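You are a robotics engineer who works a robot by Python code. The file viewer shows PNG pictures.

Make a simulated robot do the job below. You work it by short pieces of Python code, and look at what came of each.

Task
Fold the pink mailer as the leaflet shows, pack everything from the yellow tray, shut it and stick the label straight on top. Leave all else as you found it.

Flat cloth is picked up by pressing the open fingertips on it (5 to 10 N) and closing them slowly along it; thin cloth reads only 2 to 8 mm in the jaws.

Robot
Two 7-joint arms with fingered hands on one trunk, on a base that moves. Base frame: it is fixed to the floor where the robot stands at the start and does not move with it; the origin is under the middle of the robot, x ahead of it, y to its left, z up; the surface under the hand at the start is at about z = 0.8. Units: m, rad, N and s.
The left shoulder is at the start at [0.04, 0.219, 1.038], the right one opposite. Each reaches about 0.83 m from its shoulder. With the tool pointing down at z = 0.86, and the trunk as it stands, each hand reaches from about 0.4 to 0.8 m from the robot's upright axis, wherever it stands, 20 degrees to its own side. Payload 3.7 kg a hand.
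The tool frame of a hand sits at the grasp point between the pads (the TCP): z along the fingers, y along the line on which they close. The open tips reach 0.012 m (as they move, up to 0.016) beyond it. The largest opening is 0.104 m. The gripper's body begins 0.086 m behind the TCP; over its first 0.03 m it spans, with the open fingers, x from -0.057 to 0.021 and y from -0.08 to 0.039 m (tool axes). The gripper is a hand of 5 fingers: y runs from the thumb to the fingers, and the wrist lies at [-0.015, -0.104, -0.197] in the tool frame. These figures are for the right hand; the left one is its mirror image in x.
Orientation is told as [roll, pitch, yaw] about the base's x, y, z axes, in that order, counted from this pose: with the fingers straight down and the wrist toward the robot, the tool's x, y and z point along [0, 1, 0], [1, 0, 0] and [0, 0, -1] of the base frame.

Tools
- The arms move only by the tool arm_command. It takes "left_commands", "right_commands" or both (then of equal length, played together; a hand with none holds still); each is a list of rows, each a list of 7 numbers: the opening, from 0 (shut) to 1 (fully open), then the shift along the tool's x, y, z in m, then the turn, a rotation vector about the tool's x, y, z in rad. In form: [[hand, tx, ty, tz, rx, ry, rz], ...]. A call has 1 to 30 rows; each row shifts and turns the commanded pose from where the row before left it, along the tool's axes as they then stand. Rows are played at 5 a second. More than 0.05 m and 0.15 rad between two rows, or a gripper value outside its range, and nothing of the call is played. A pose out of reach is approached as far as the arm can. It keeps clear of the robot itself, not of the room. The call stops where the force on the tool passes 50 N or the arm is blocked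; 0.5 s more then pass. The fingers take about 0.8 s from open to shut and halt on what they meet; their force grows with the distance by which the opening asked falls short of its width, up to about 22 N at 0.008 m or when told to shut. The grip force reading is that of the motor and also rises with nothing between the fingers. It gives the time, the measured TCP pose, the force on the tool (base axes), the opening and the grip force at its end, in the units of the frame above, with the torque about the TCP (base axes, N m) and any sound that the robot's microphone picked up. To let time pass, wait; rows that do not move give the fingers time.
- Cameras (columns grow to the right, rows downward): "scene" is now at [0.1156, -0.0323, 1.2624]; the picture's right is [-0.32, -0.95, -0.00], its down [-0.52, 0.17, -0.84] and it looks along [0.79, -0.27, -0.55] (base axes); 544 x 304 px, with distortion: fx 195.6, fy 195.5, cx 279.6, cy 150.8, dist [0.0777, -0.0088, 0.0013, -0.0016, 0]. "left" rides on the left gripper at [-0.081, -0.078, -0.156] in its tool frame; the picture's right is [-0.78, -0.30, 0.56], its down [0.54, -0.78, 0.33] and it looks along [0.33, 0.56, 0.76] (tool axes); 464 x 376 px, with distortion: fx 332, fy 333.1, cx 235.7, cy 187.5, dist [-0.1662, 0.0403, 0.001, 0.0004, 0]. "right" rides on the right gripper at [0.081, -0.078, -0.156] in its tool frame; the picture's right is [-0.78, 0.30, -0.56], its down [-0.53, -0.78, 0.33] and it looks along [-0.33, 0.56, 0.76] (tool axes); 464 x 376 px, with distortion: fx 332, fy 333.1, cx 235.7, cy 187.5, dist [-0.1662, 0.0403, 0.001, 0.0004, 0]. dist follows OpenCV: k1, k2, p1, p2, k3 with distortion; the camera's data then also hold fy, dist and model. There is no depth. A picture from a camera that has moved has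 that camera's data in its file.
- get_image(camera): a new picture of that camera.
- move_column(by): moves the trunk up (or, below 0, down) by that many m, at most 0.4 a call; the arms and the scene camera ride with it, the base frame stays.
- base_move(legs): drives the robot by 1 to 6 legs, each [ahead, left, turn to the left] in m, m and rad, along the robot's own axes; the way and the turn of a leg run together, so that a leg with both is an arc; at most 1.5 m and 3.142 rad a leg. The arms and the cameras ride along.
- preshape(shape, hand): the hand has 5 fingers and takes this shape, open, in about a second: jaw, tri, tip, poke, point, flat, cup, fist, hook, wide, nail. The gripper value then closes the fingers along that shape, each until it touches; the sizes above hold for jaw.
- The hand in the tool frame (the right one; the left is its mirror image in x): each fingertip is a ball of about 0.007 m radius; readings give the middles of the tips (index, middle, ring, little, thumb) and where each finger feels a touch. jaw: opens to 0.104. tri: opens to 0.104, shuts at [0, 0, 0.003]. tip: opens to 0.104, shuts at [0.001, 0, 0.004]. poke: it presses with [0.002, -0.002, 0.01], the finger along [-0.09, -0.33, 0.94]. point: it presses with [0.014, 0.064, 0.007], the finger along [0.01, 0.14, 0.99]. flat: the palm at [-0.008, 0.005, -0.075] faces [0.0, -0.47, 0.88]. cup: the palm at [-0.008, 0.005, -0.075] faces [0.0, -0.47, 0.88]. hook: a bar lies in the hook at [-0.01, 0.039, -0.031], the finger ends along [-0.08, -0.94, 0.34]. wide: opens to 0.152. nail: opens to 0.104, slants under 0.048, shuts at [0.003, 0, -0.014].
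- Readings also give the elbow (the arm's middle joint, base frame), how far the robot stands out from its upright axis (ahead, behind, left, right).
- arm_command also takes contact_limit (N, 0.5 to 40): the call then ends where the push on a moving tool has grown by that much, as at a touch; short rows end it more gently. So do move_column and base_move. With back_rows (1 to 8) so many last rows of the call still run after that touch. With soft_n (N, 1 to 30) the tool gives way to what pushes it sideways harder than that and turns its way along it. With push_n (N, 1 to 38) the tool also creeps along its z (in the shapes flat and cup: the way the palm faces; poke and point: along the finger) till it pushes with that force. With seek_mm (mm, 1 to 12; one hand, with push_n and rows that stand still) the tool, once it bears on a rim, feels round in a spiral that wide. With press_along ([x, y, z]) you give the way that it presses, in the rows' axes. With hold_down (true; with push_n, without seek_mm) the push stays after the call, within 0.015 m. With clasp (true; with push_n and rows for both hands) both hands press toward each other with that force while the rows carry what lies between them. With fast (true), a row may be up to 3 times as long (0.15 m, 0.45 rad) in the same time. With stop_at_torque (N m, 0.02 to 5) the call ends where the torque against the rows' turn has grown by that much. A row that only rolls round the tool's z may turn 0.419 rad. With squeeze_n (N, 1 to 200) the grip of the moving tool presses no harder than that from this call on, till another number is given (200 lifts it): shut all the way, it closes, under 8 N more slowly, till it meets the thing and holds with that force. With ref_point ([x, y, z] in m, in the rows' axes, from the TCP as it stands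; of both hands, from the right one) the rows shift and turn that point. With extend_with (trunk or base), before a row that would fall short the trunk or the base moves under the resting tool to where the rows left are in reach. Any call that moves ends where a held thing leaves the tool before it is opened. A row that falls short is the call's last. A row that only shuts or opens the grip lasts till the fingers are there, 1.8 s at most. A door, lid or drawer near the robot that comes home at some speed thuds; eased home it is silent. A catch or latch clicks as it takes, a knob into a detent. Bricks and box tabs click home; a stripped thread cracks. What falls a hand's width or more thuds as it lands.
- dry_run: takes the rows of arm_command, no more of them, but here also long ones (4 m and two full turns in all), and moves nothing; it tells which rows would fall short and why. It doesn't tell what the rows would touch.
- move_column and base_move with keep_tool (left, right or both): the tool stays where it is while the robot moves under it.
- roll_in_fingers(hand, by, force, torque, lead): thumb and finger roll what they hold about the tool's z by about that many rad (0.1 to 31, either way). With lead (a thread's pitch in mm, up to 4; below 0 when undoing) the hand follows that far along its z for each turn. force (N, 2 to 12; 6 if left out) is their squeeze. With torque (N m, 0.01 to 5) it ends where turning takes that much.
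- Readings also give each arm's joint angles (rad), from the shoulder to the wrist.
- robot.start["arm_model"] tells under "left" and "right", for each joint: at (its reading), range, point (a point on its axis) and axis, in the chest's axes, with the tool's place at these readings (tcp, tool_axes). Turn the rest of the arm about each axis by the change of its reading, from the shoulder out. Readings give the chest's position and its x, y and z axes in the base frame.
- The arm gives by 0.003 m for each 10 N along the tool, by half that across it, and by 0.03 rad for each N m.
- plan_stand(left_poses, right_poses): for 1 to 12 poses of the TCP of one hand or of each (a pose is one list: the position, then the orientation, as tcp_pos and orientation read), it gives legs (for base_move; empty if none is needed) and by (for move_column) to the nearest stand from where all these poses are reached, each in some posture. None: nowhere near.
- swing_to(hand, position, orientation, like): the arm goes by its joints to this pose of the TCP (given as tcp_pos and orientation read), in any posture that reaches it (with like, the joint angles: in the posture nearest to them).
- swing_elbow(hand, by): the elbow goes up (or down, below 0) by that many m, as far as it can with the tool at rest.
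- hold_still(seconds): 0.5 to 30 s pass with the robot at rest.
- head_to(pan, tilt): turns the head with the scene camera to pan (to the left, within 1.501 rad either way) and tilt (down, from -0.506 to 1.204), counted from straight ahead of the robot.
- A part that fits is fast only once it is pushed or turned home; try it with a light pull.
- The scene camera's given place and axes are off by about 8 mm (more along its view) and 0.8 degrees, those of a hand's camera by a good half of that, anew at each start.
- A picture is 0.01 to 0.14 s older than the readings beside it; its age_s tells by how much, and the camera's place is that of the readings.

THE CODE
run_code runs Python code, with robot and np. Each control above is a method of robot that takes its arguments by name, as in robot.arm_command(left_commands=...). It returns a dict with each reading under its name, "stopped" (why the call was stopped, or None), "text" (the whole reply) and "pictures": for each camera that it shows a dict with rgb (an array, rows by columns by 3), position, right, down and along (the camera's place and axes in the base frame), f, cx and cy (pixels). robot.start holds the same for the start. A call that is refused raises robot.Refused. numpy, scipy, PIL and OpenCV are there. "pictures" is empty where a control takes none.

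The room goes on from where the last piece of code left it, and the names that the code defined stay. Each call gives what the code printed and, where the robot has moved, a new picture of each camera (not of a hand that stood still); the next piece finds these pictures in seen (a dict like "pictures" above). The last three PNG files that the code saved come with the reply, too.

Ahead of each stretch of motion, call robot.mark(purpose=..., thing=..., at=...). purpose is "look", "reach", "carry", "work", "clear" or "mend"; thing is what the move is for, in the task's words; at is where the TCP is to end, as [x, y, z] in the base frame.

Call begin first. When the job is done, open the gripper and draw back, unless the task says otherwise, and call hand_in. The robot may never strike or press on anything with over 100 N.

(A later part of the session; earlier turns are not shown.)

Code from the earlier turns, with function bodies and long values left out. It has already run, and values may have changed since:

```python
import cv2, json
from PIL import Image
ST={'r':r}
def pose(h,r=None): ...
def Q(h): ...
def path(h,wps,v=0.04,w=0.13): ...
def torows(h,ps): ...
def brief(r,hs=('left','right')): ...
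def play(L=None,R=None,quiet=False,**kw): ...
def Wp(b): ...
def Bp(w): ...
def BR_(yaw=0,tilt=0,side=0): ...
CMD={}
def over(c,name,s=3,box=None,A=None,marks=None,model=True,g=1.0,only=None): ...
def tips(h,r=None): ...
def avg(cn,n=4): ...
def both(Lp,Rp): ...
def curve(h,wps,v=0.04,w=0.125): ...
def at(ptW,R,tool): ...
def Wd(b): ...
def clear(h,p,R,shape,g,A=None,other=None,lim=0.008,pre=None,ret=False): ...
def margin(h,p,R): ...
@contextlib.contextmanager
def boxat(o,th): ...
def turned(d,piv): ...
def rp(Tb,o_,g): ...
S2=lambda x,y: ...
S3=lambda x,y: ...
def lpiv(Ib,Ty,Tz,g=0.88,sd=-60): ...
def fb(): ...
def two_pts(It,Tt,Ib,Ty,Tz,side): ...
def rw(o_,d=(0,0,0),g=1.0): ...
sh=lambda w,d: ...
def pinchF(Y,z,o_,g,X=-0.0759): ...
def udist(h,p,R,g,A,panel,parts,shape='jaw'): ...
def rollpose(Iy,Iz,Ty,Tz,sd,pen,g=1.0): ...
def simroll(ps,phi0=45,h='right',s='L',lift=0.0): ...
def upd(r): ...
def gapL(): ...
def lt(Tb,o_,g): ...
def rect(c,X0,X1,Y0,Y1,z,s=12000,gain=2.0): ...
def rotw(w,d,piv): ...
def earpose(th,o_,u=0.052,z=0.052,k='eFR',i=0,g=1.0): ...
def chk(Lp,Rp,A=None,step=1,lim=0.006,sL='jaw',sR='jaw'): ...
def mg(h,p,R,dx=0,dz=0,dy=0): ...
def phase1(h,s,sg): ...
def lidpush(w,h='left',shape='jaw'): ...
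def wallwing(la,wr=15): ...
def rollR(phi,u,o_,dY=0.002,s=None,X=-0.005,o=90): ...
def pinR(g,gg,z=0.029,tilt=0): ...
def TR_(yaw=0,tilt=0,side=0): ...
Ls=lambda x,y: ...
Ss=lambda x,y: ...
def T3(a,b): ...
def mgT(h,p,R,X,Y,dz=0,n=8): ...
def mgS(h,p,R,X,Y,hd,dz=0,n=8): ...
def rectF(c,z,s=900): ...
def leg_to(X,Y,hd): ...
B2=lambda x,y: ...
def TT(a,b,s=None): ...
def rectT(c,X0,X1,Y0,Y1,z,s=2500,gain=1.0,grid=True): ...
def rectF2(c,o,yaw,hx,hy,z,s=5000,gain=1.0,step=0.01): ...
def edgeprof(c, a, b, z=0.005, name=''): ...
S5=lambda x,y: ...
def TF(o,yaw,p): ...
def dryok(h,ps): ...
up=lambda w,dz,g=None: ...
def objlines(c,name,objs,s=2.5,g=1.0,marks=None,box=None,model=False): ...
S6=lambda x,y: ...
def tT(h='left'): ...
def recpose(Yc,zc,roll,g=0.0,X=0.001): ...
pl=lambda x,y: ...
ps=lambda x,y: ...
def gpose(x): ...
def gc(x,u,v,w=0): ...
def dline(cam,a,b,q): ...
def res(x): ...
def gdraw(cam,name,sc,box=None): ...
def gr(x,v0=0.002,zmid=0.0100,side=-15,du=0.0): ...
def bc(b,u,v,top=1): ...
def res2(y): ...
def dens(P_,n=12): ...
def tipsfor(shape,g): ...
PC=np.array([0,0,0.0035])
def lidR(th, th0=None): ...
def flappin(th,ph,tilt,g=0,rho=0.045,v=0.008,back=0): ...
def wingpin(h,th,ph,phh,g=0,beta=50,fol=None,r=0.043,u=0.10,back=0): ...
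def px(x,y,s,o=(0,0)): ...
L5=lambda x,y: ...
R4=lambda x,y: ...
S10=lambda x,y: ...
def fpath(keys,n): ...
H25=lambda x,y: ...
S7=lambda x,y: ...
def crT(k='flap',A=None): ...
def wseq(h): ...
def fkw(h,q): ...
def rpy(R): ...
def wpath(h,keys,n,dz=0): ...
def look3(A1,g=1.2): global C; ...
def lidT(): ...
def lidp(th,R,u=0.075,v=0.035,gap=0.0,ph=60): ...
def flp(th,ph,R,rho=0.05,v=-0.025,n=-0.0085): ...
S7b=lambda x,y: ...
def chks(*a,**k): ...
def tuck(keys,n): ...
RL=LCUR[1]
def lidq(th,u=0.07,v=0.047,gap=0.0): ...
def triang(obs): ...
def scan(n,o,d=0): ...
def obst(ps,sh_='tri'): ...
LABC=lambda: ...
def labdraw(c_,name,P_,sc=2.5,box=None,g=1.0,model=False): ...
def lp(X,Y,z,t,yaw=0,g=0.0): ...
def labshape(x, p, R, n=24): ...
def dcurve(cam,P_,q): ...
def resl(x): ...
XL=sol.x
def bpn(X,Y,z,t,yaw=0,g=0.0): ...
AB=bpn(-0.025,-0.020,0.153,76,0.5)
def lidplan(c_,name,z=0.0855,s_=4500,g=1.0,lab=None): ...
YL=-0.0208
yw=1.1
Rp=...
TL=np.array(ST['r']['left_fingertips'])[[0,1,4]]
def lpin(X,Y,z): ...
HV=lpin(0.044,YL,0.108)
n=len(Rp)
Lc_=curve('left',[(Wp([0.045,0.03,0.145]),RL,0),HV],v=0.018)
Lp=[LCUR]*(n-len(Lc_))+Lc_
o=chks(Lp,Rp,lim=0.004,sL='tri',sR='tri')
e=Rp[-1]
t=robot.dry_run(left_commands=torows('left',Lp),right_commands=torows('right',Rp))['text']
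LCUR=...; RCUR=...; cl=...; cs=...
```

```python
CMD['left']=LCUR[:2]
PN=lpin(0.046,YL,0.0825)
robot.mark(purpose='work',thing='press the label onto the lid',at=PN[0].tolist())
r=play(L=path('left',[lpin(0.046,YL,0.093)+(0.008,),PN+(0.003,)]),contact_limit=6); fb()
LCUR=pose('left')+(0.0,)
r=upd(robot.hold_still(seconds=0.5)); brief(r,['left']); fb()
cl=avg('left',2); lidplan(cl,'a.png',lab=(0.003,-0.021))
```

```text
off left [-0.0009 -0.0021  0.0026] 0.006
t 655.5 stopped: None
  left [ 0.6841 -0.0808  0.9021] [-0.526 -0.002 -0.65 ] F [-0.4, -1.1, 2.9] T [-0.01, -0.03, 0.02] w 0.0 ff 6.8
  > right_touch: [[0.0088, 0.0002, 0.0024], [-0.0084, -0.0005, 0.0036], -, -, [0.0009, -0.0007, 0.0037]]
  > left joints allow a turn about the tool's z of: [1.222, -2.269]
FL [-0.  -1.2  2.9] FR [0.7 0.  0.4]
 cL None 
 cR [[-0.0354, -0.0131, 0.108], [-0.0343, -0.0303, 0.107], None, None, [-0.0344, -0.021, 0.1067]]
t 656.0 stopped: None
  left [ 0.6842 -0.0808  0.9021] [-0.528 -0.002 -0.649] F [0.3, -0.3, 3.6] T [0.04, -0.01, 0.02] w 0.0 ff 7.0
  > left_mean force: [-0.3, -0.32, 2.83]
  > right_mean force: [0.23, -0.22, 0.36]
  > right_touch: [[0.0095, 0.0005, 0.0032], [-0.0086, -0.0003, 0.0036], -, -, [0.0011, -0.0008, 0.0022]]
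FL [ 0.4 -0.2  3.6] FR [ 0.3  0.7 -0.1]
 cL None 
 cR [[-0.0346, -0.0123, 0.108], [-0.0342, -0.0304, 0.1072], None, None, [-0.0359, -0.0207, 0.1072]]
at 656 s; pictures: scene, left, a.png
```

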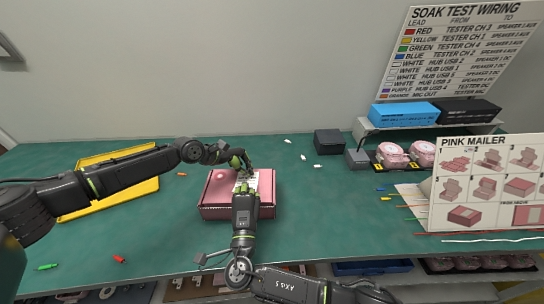

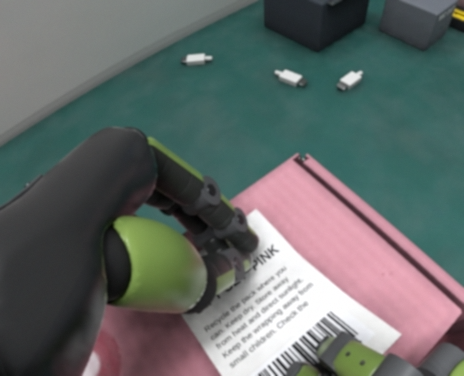

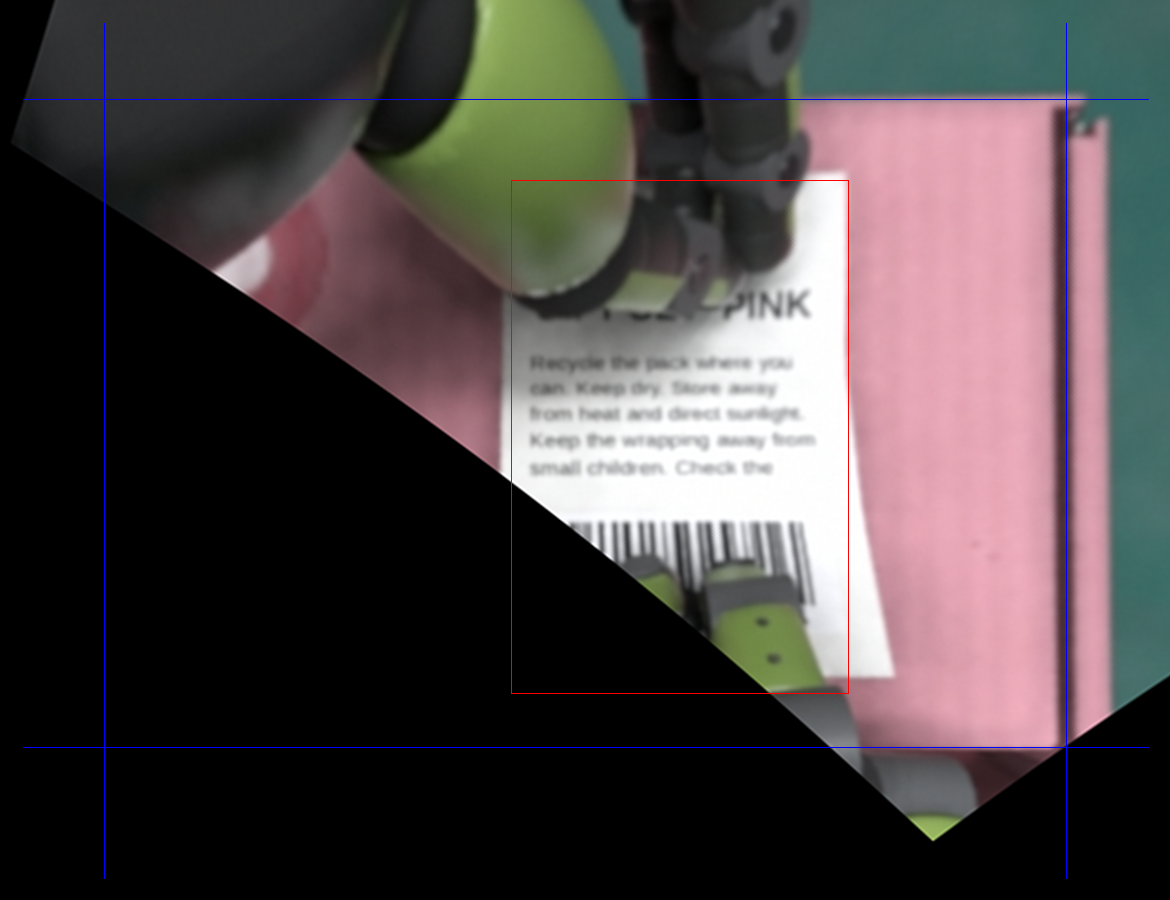

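```python
CMD['left']=PN[:2]; CMD['right']=RCUR[:2]
PN2=(PN[0]-[0,0,0.003],RL,0.0)
e=RCUR
Rp=[e,(e[0]+[0,0,0.001],e[1],0.08),(e[0]+[0,0,0.002],e[1],0.13),(e[0]+Wd([-0.008,0,0.002]),e[1],0.14),(e[0]+Wd([-0.018,0,0.002]),e[1],0.14),(e[0]+Wd([-0.03,0,0.004]),e[1],0.15),(e[0]+Wd([-0.046,-0.002,0.012]),e[1],0.2),(e[0]+Wd([-0.06,-0.012,0.028]),e[1],0.3)]
Lp=[PN2]*len(Rp)
o=chks(None,Rp,lim=0.002,sL='tri',sR='tri')
if dryok('right',Rp) and not o:
    robot.mark(purpose='clear',thing='label',at=Rp[-1][0].tolist())
    r=play(L=Lp,R=Rp); LCUR,RCUR=PN2,Rp[-1]; fb()
    C={k:avg(k,3) for k in('scene','left','right')}; cl,cr,cs=C['left'],C['right'],C['scene']
    lidplan(cl,'a.png',lab=(0.003,-0.021)); lidplan(cs,'b.png',lab=(0.003,-0.021)); over(cr,'c.png',2.5,model=False,g=1.2)
```

```text
off left [-0.0003 -0.0004  0.0046] 0.005
t 658.9 stopped: None
  left [ 0.6847 -0.0791  0.9011] [-0.524 -0.003 -0.641] F [-1.4, -0.1, 6.0] T [0.04, 0.0, 0.01] w 0.0 ff 7.6
  right [ 0.5494 -0.0423  0.9372] [-0.01  -1.186 -0.28 ] F [-0.9, -0.1, -0.2] T [-0.01, -0.01, 0.02] w 0.03 ff 0.0
  > left_touch: [-, [0.0095, -0.0012, 0.0059], -, -, -]
  > left joints allow a turn about the tool's z of: [1.222, -2.269]
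  > right joints allow a turn about the tool's z of: [0.349, -4.189]
FL [-1.3 -0.5  6. ] FR [-0.8 -0.4 -0.2]
 cL [None, [0.0418, -0.021, 0.0893], None, None, None] 
 cR None
at 659 s; pictures: scene, right, a.png, b.png, c.png
```

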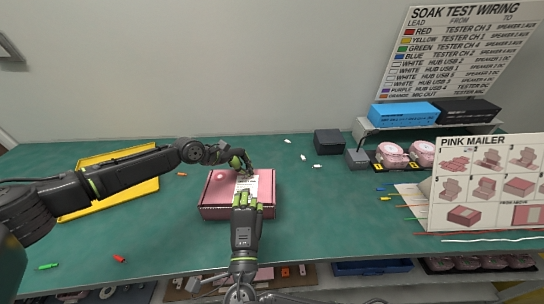

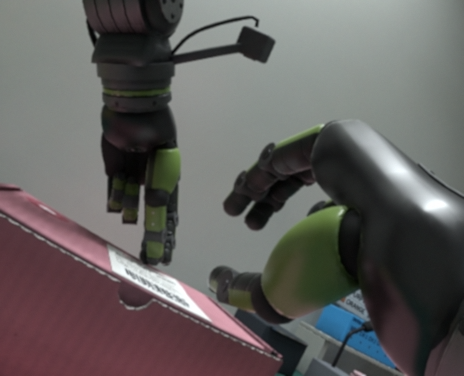

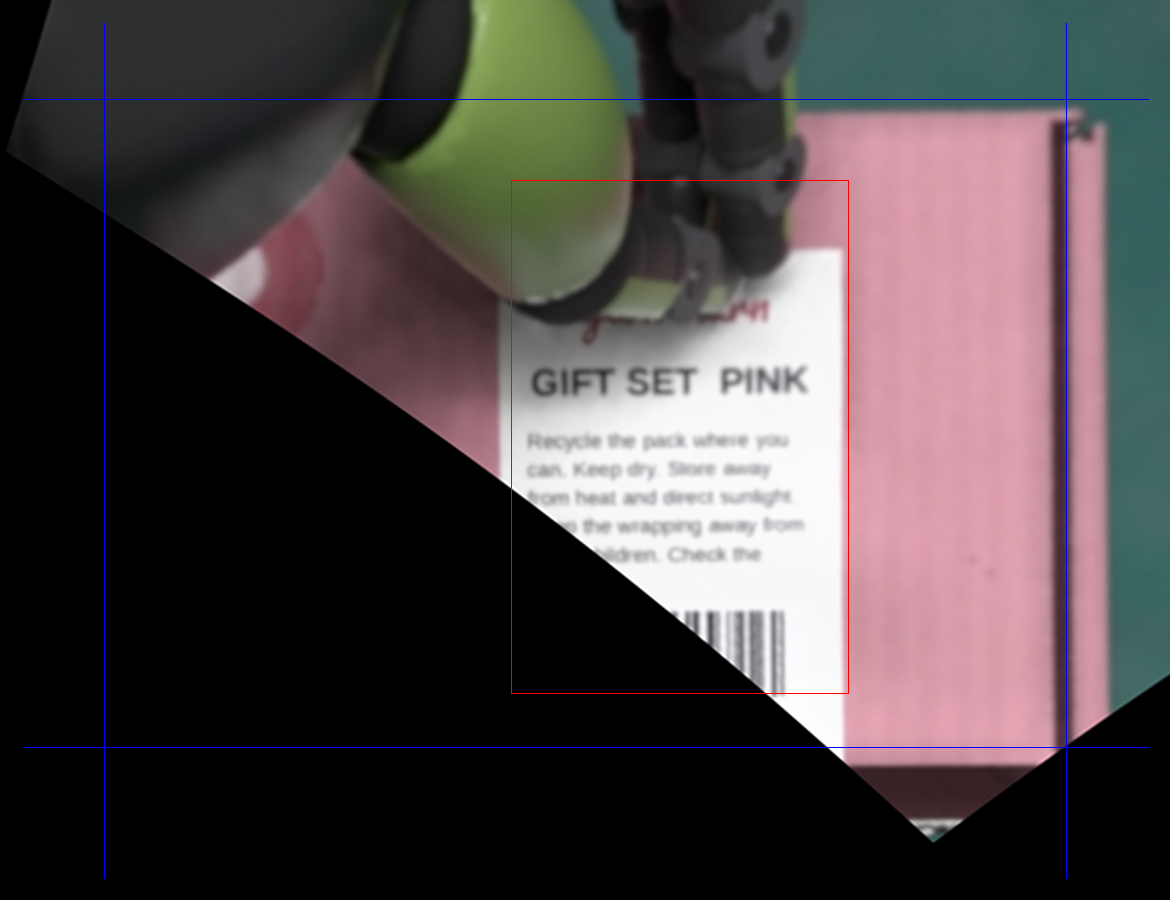

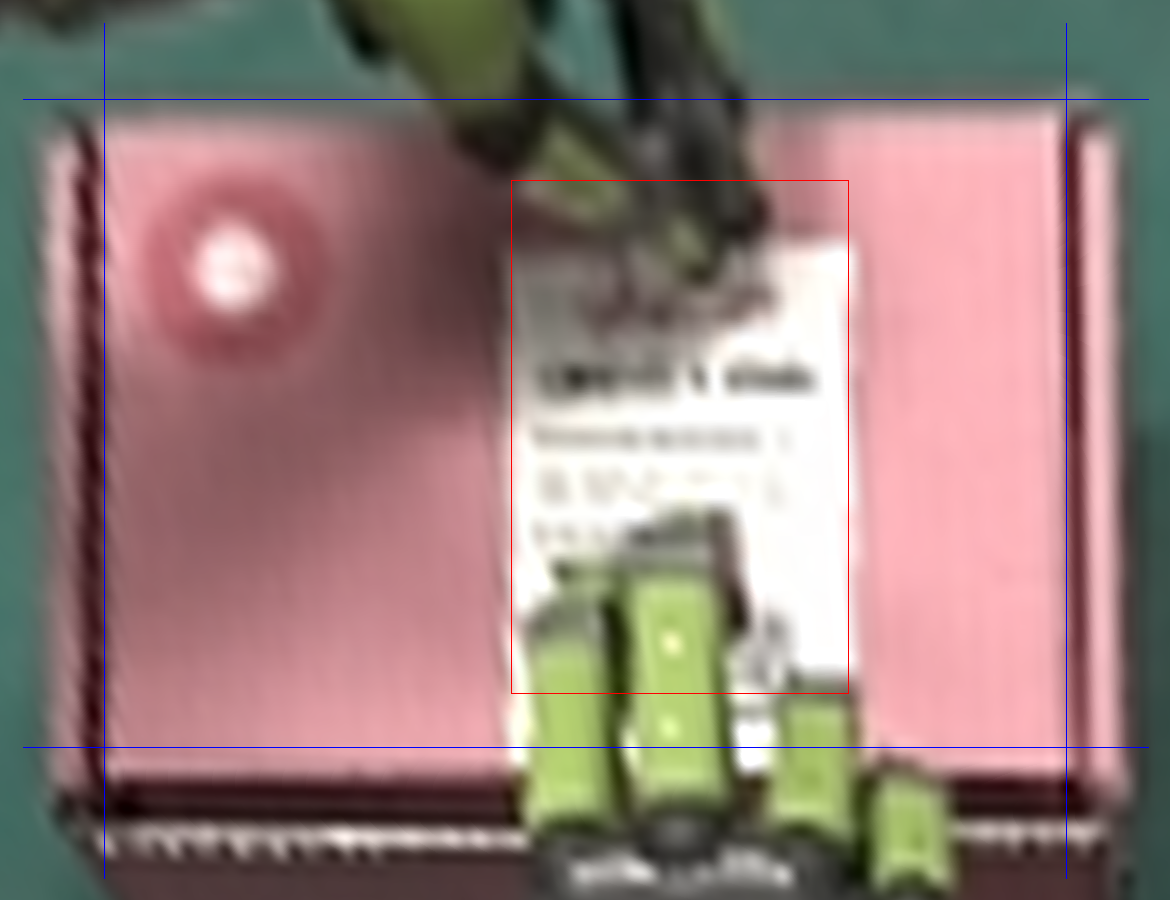

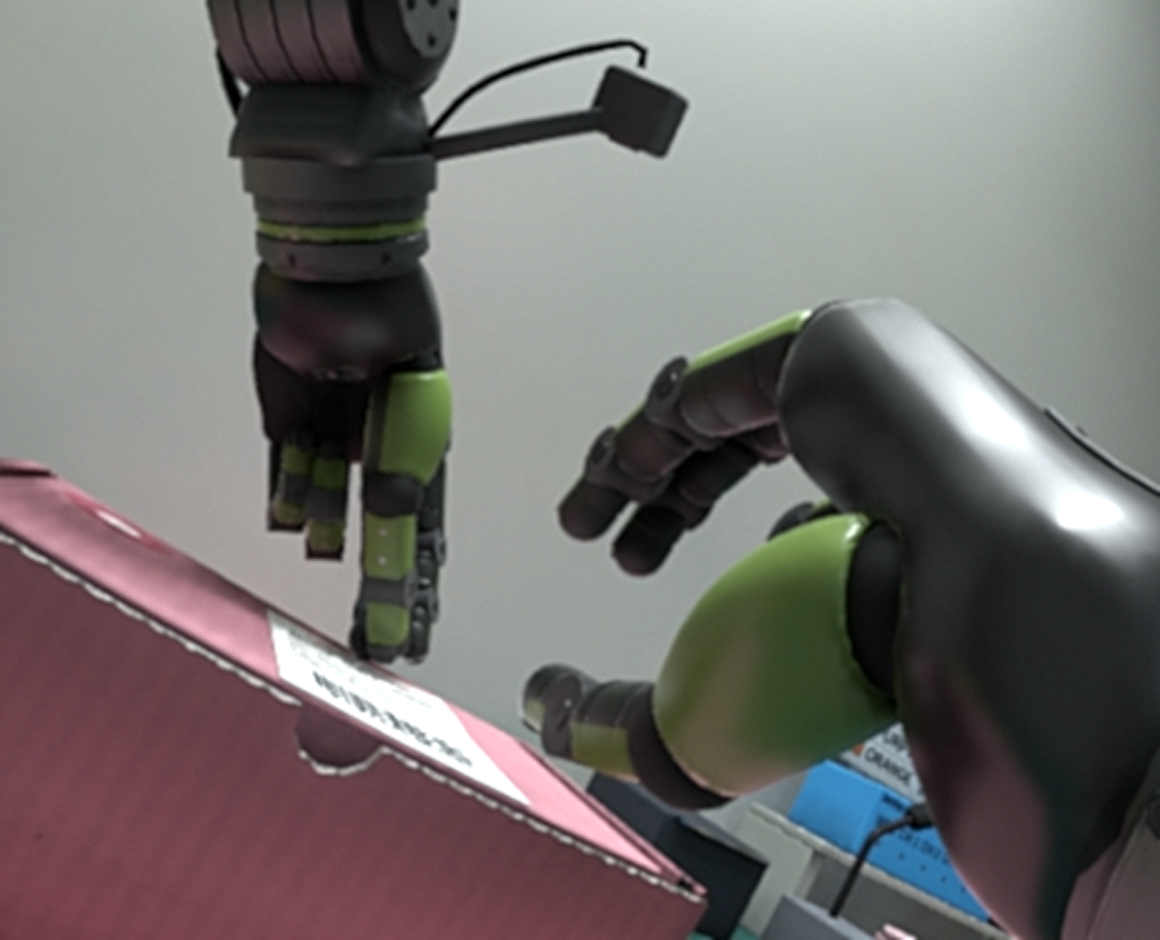

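```python
CMD['left']=PN2[:2]
robot.mark(purpose='mend',thing='label',at=(PN2[0]+Wd([0.016,0,0])).tolist())
Lp=[(PN2[0]+Wd([d,0,0.0012]),RL,0.0) for d in (0.003,0.006,0.009,0.009,0.009)]
r=play(L=Lp); LCUR=Lp[-1]; fb()
C={k:avg(k,3) for k in('scene','left','right')}; cl,cr,cs=C['left'],C['right'],C['scene']
lidplan(cl,'a.png',lab=(0.003,-0.021)); lidplan(cs,'b.png',lab=(0.003,-0.021)); over(cr,'c.png',6,(60,220,290,376),model=False,g=1.1)
```

```text
t 659.9 stopped: None
  left [ 0.6929 -0.0811  0.9003] [-0.524 -0.001 -0.641] F [-2.0, 0.9, 3.8] T [0.04, 0.03, 0.02] w 0.0 ff 6.5
  > left_mean force: [-2.23, 0.99, 5.43]
  > right_mean force: [-0.18, -0.2, 0.47]
  > left joints allow a turn about the tool's z of: [1.222, -2.094]
FL [-2.2  0.3  3.8] FR [ 0.1 -0.4 -0.9]
 cL None 
 cR None
at 660 s; pictures: scene, left, a.png, b.png, c.png
```

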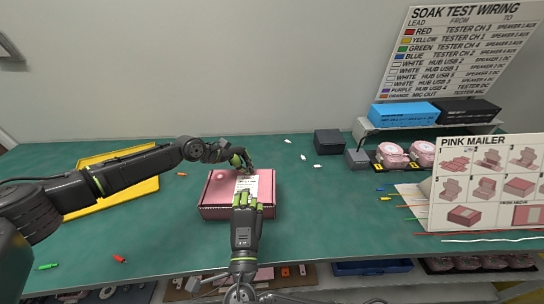

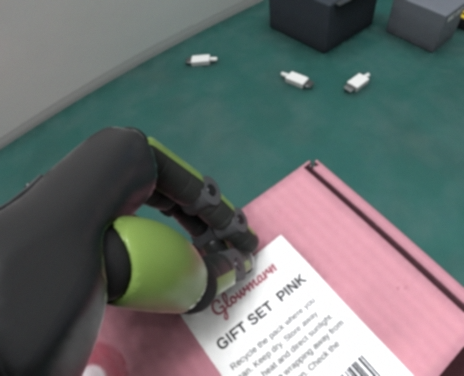

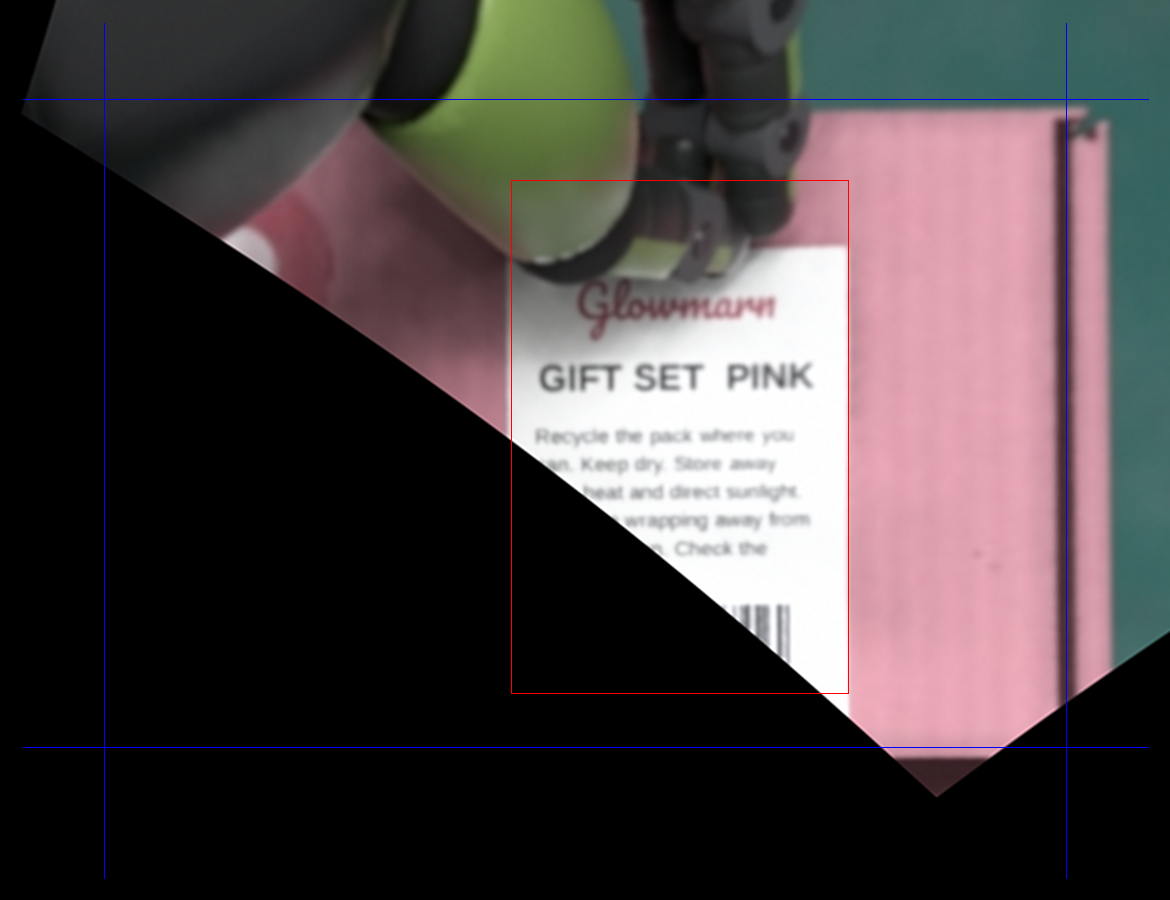

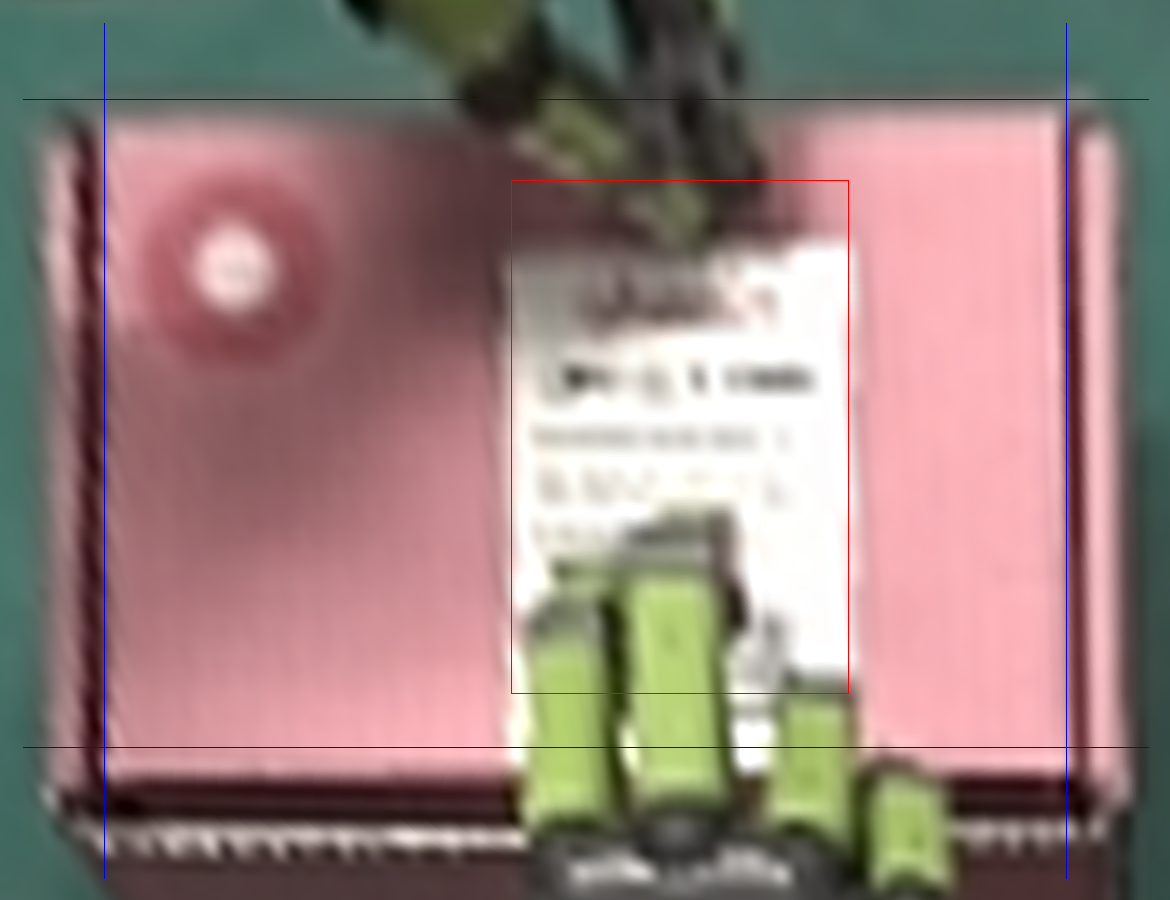

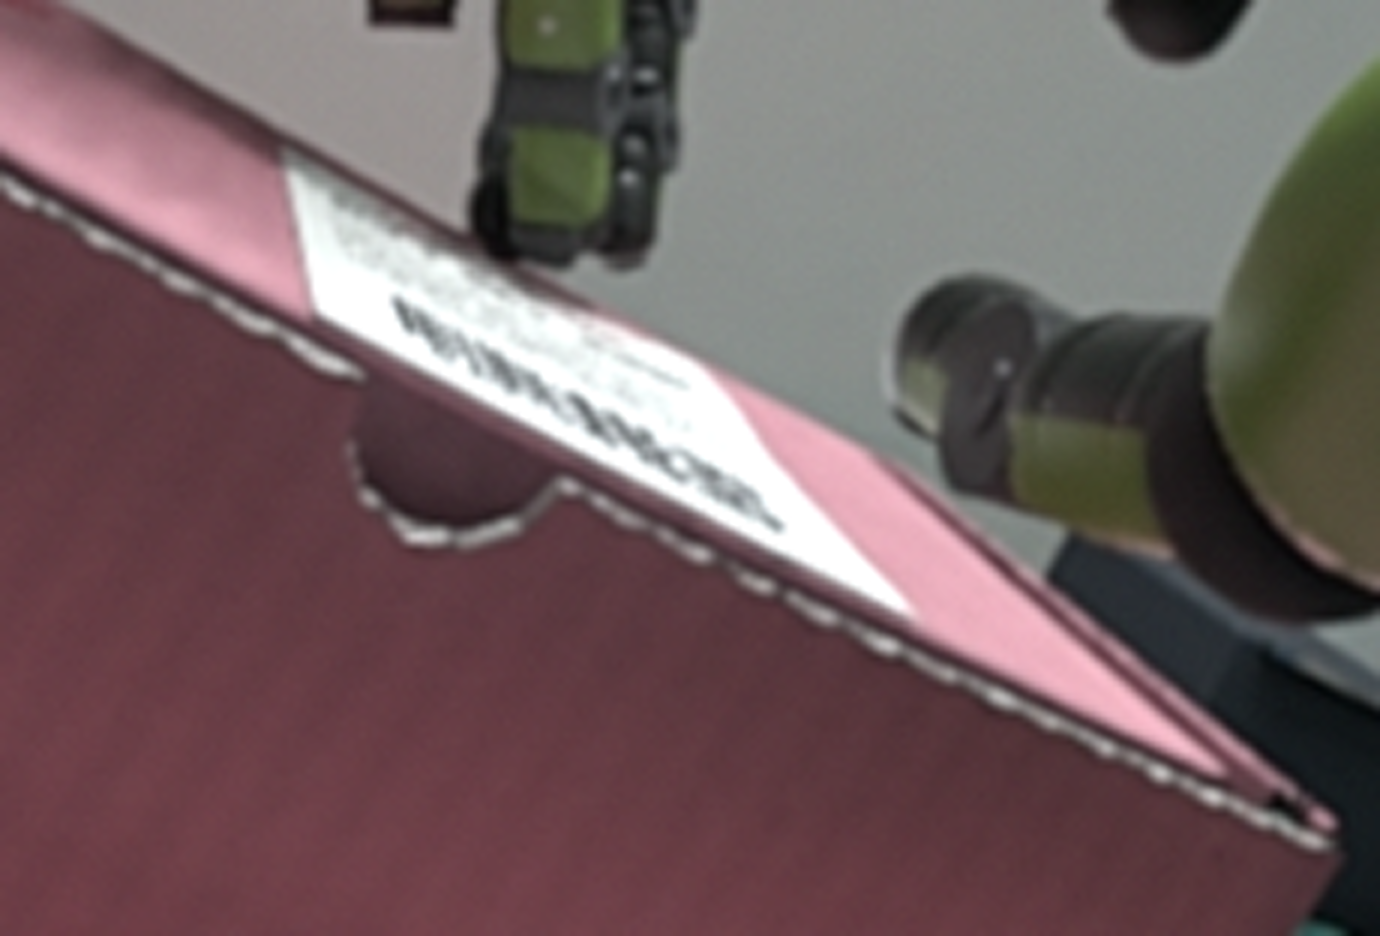

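```python
C={k:avg(k,4) for k in('scene','left','right')}
lidplan(C['scene'],'a.png',lab=(0.003,-0.021)); 
mk=list(tips('left'))+list(tips('right'))
over(C['left'],'b.png',2.5,model=False,marks=mk); over(C['right'],'c.png',2.5,model=False,marks=mk)
print(np.round([Bp(t) for t in tips('left')],4)); print(np.round([Bp(t) for t in tips('right')],4))
print(ST['r']['text'])
```

```text
[[ 0.0497 -0.0356  0.099 ]
 [ 0.0531 -0.0196  0.0926]
 [ 0.0637  0.0273  0.1432]
 [ 0.0662  0.0395  0.1409]
 [ 0.0449 -0.0262  0.097 ]]
[[-0.087  -0.0224  0.1545]
 [-0.0865 -0.0408  0.1549]
 [-0.1523 -0.0574  0.1502]
 [-0.1583 -0.0689  0.1521]
 [-0.1044 -0.0324  0.1131]]
t: 659.9
left_tcp_pos: [0.6929, -0.0811, 0.9003]
left_orientation: [-0.524, -0.001, -0.641]
left_force: [-2.0, 0.9, 3.8]
left_mean force: [-2.23, 0.99, 5.43]
left_torque: [0.04, 0.03, 0.02]
left_grip_width: 0.0
left_finger_force: 6.5
left_shape: tri
left_fingertips: [[-0.0083, 0.0033, 0.0041], [0.0089, 0.0013, 0.0015], [0.025, -0.004, -0.0662], [0.0368, -0.0056, -0.0704], [-0.001, -0.0043, 0.0022]]
left_joint angles: [1.258, 0.719, -1.501, 1.408, 1.625, -0.618, 0.398]
left_elbow: [0.5035, 0.3034, 1.1171]
right_tcp_pos: [0.5495, -0.0421, 0.9374]
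right_orientation: [-0.008, -1.189, -0.282]
right_force: [0.0, -0.4, -0.9]
right_mean force: [-0.18, -0.2, 0.47]
right_torque: [-0.02, 0.02, -0.04]
right_grip_width: 0.03
right_finger_force: 0.1
right_shape: tri
right_fingertips: [[0.0093, 0.0222, 0.0041], [-0.0091, 0.0226, 0.0041], [-0.0245, -0.0065, -0.0554], [-0.0359, -0.0071, -0.0619], [-0.0003, -0.0228, 0.0032]]
right_joint angles: [0.363, 0.04, -1.389, 1.667, -1.45, -1.374, 1.499]
right_elbow: [0.1925, -0.2533, 0.9002]
left joints allow a turn about the tool's z of: [1.222, -2.094]
trunk travel left (down, up): [-0.43, 0.041]
robot x, y, heading: [0.1085, -0.0041, -0.315]
stands out: [0.637, 0.321, 0.483, 0.277]
chest position: [0.1128, -0.0036, 1.1947]
chest axes: [[0.9511, -0.3088, -0.0011], [0.3088, 0.9511, -0.0013], [0.0015, 0.0009, 1.0]]
head pan, tilt: [-0.002, 0.721]
at 660 s; pictures: a.png, b.png, c.png
```

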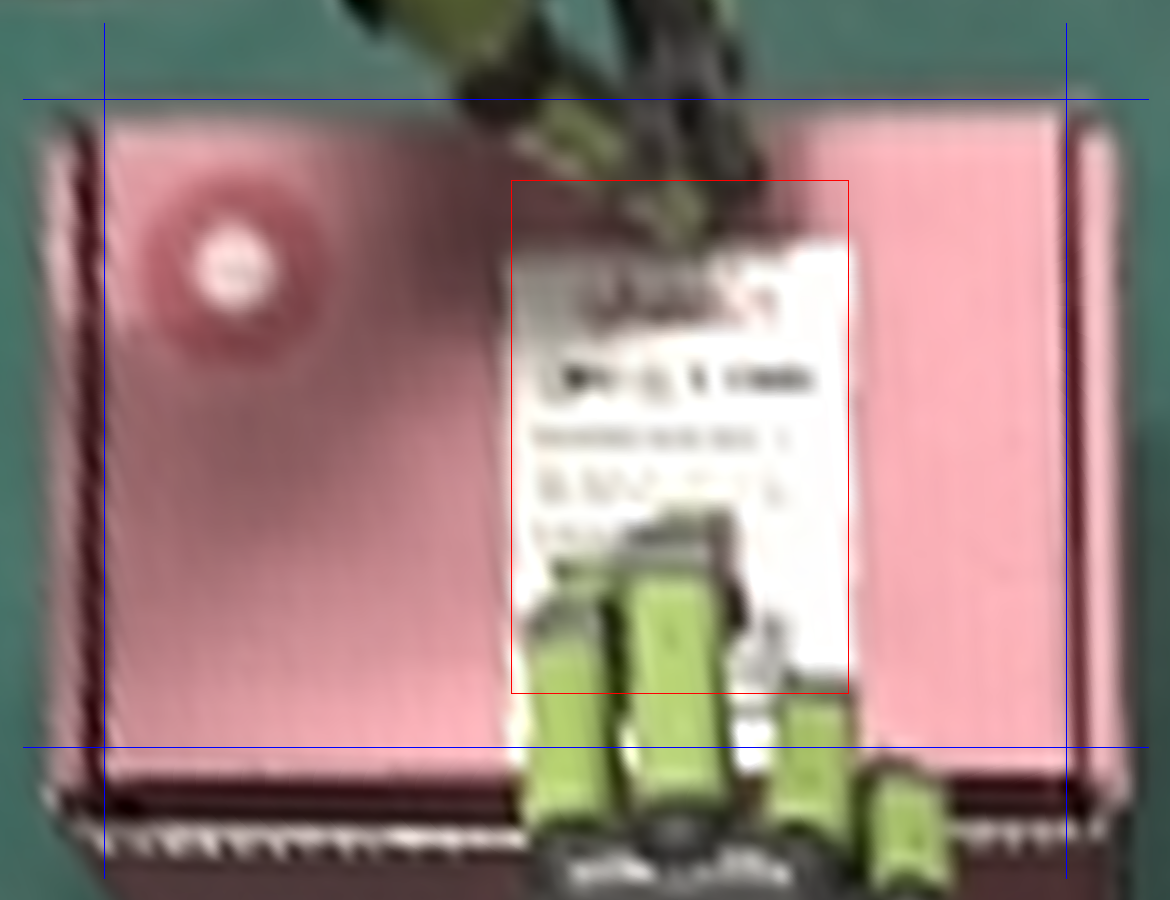

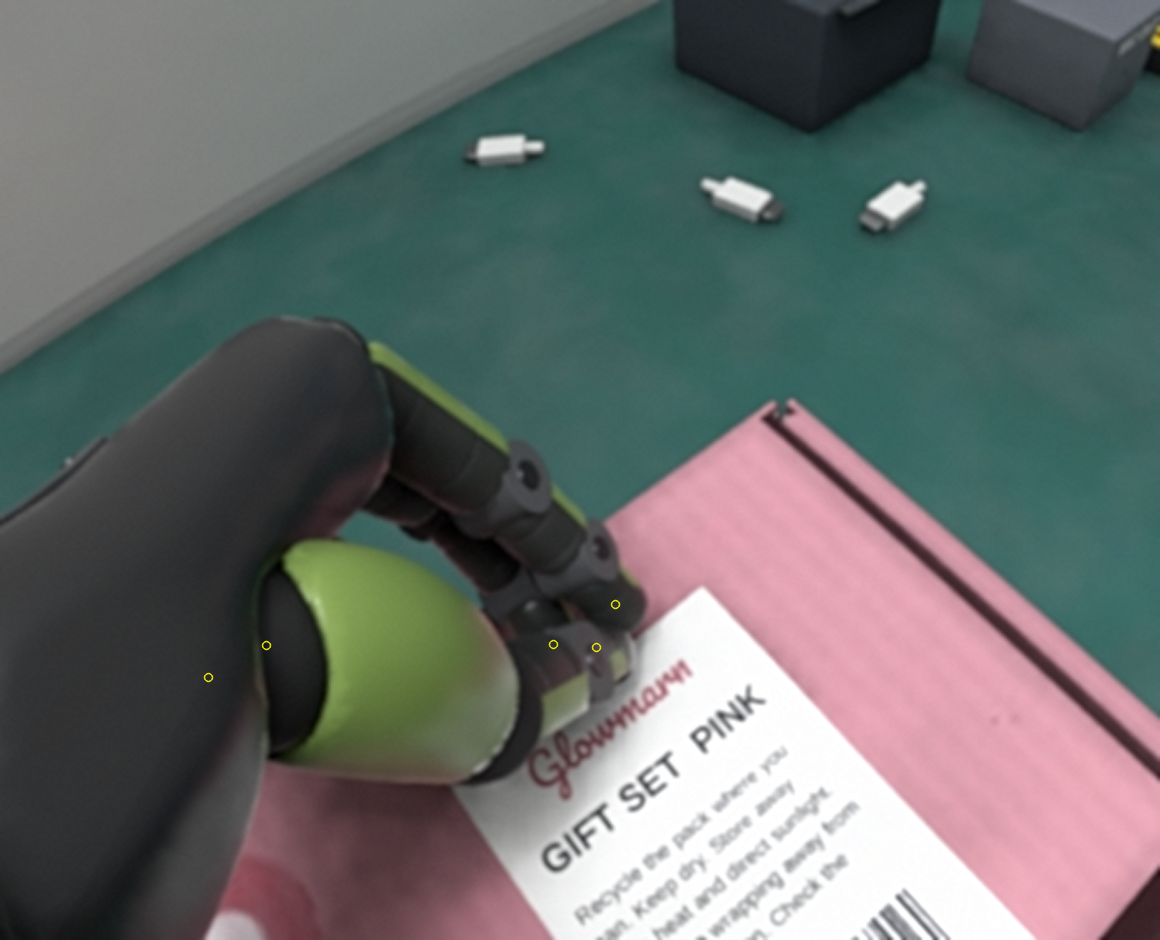

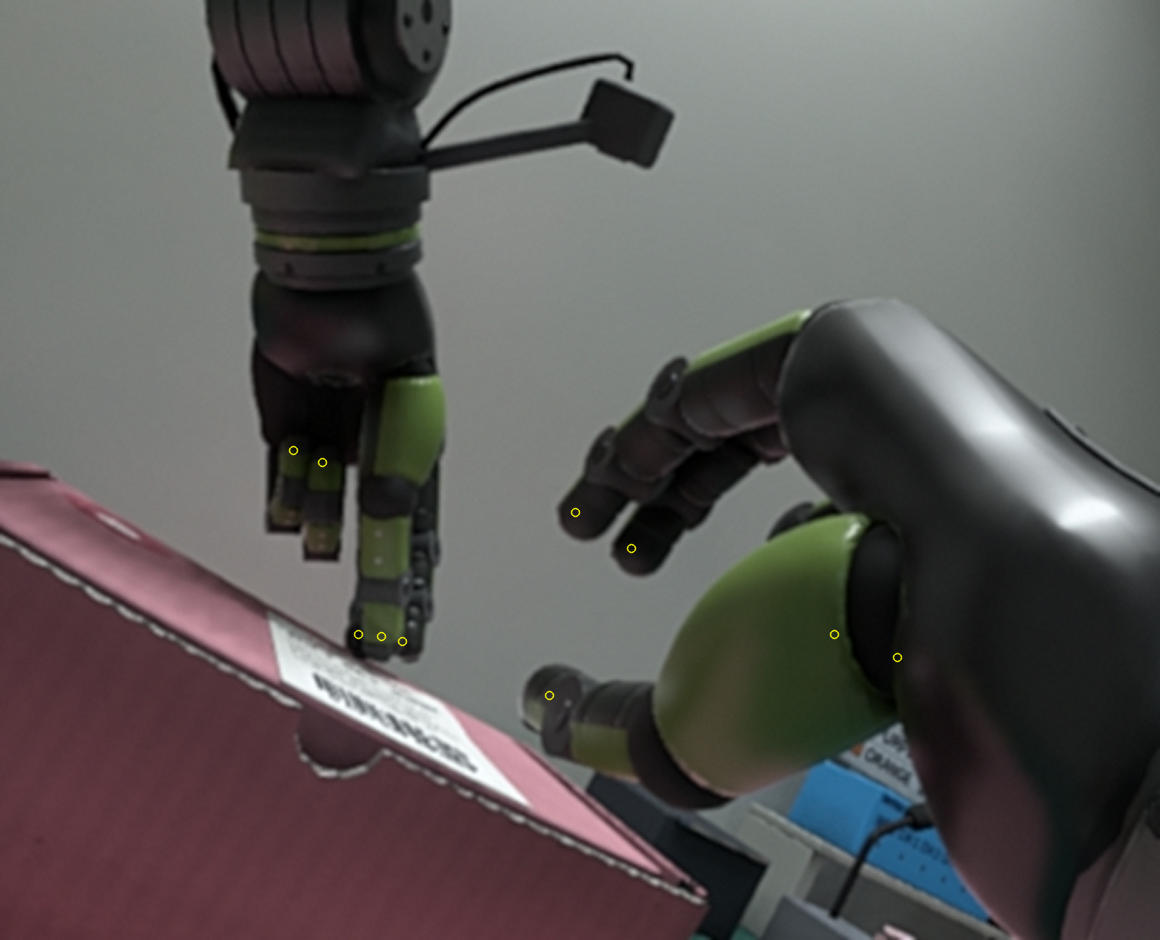

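```python
im=rect(C['right'],-0.085,0.0,-0.08,0.04,0.0855,9000,1.3); Image.fromarray(im).save('a.png')
im=rect(C['left'],-0.085,0.085,-0.125,0.04,0.0855,6000,1.0); Image.fromarray(im).save('b.png')
over(C['right'],'c.png',9,(95,235,235,335),model=False)
```

```text
at 660 s; pictures: a.png, b.png, c.png
```

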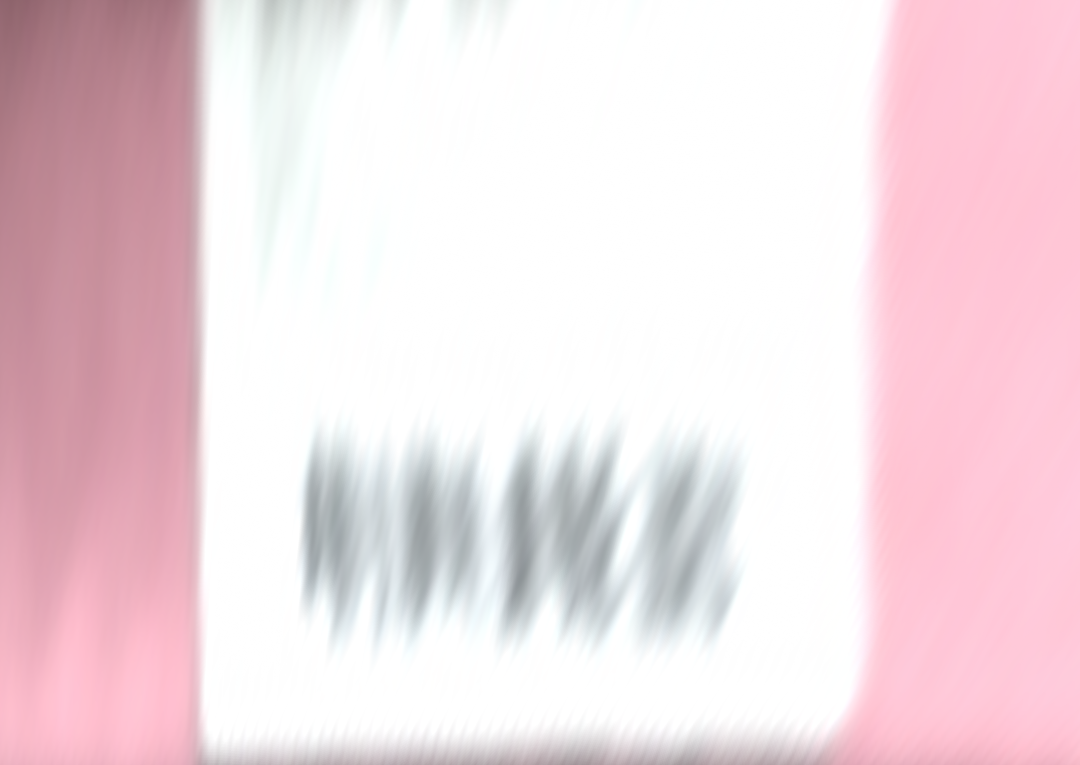

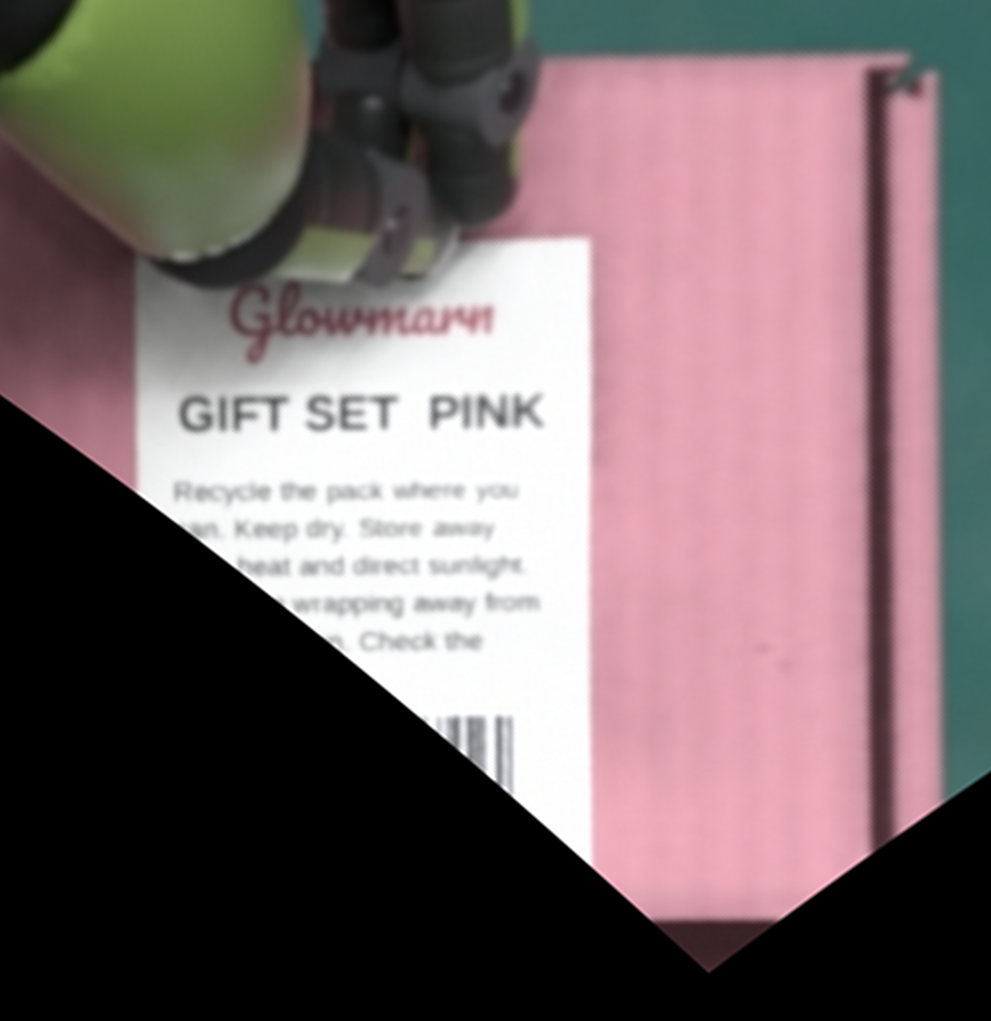

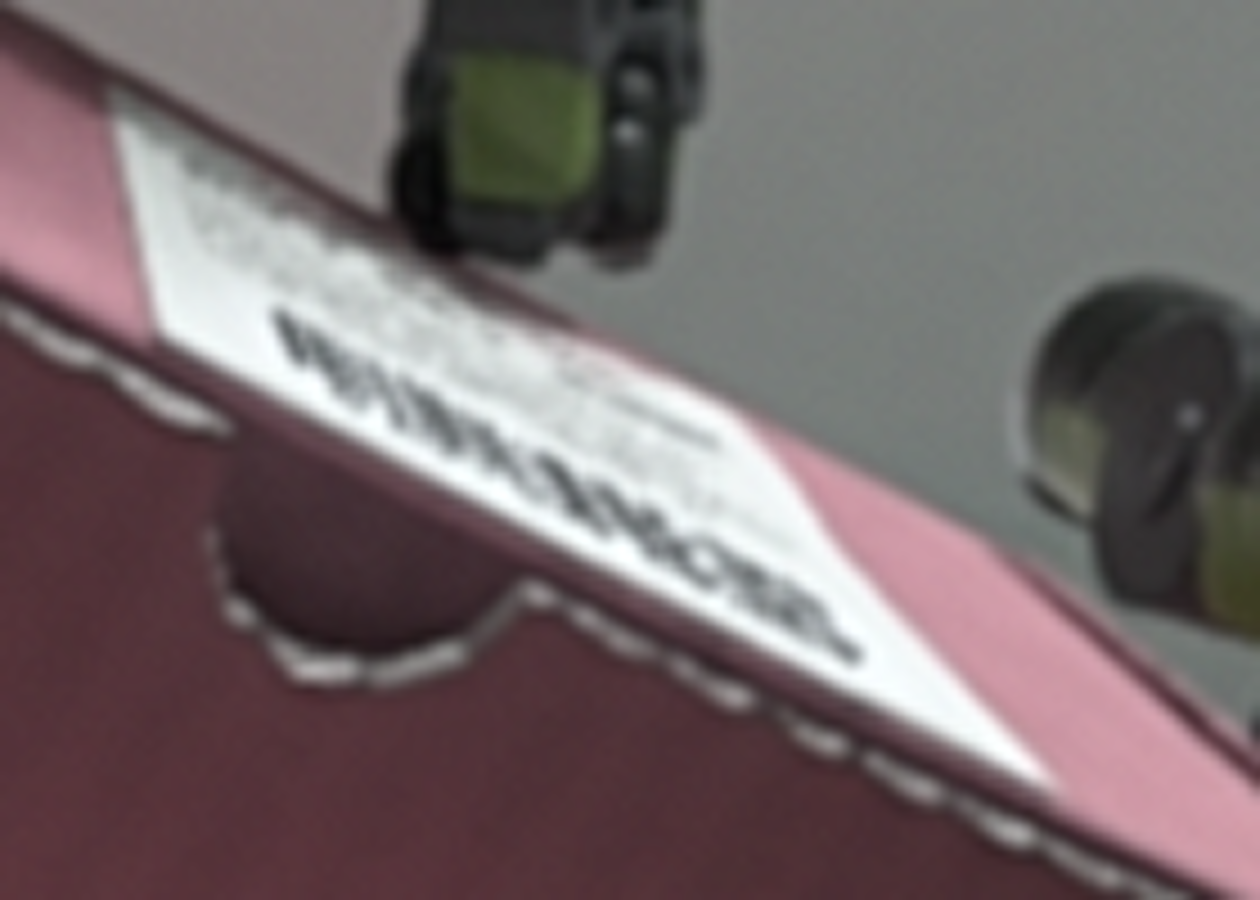

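```python
PT=np.array([-0.014,0.063,0.0])
RP=BR_(-25,20,0); RI=BR_(-22,8,-10)
def lpt(X,Y,z,R=None): 
    R=RP if R is None else R
    return (at(Wp([X,Y,z+0.007]),R,PT),R,1.0)
CMD['left']=LCUR[:2]; CMD['right']=RCUR[:2]
mid=lpt(0.045,-0.022,0.125,RI)
Lp=curve('left',[(LCUR[0]+[0,0,0.018],RL,0.0),(mid[0],RI,0.0)],0.022,0.1)
REST=(Wp([-0.13,-0.19,0.19]),BR_(5,50,0),1.0)
Rp=curve('right',[(Wp([-0.115,-0.10,0.16]),BR_(2,62,0),0.5),REST],0.035,0.1)
print(len(Lp),len(Rp))
Lp2=[LCUR]*2+Lp
Lp2,Rp2=both(Lp2,Rp)
print(dryok('left',Lp2),dryok('right',Rp2))
chks(Lp2,Rp2,lim=0.01,sL='tri',sR='tri'); print(obst(Rp2))
print(Bp(mid[0]),Bp(lpt(0.03,-0.02,0.0855)[0]))
for q in (mid,lpt(0.03,-0.02,0.0855),lpt(0.045,-0.02,0.0855),lpt(-0.06,-0.02,0.0855)): print(margin('left',q[0],q[1]))
print(margin('right',*REST[:2]))
# hand separation at the touch
q=lpt(0.03,-0.02,0.0855); print(clear('left',q[0],q[1],'tri',0.0,other=(REST[0],REST[1],'tri',1.0)))
q=lpt(-0.06,-0.02,0.0855); print(clear('left',q[0],q[1],'tri',0.0,other=(REST[0],REST[1],'tri',1.0)))
print(Bp(C['left']['position']),Bp(C['right']['position']))
```

```text
6 5
True True
0 L: middle3/lid- -2, thumb3/lid- 3, index3/lid- 7, middle3/B+ 9 | R: 
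1 L: middle3/lid- -2, thumb3/lid- 3, index3/lid- 7, middle3/B+ 9 | R: 

{'block': (0.378, 'middle3'), 'mic': (0.371, 'middle3'), 'neck': (0.384, 'middle3'), 'plugA': (0.325, 'middle3'), 'plugB': (0.364, 'middle3'), 'leads': (0.3, 'thumb3'), 'table': (0.11, 'thumb3')}
[-0.0074  0.014   0.1208] [-0.0177  0.0177  0.071 ]
0.62
0.53
0.59
0.23
0.06
thumb2/lid- -8, index3/lid- -8, middle3/lid- -7, thumb3/lid- -7, thumb3/lid+ -5, index2/lid- -4, middle3/lid+ -4, index3/lid+ -4, middle2/lid- -3
middle2/F- 3, middle3/F- 3
[-0.0196  0.0046  0.2713] [-0.2789  0.0466  0.1174]
at 660 s; pictures: scene
```

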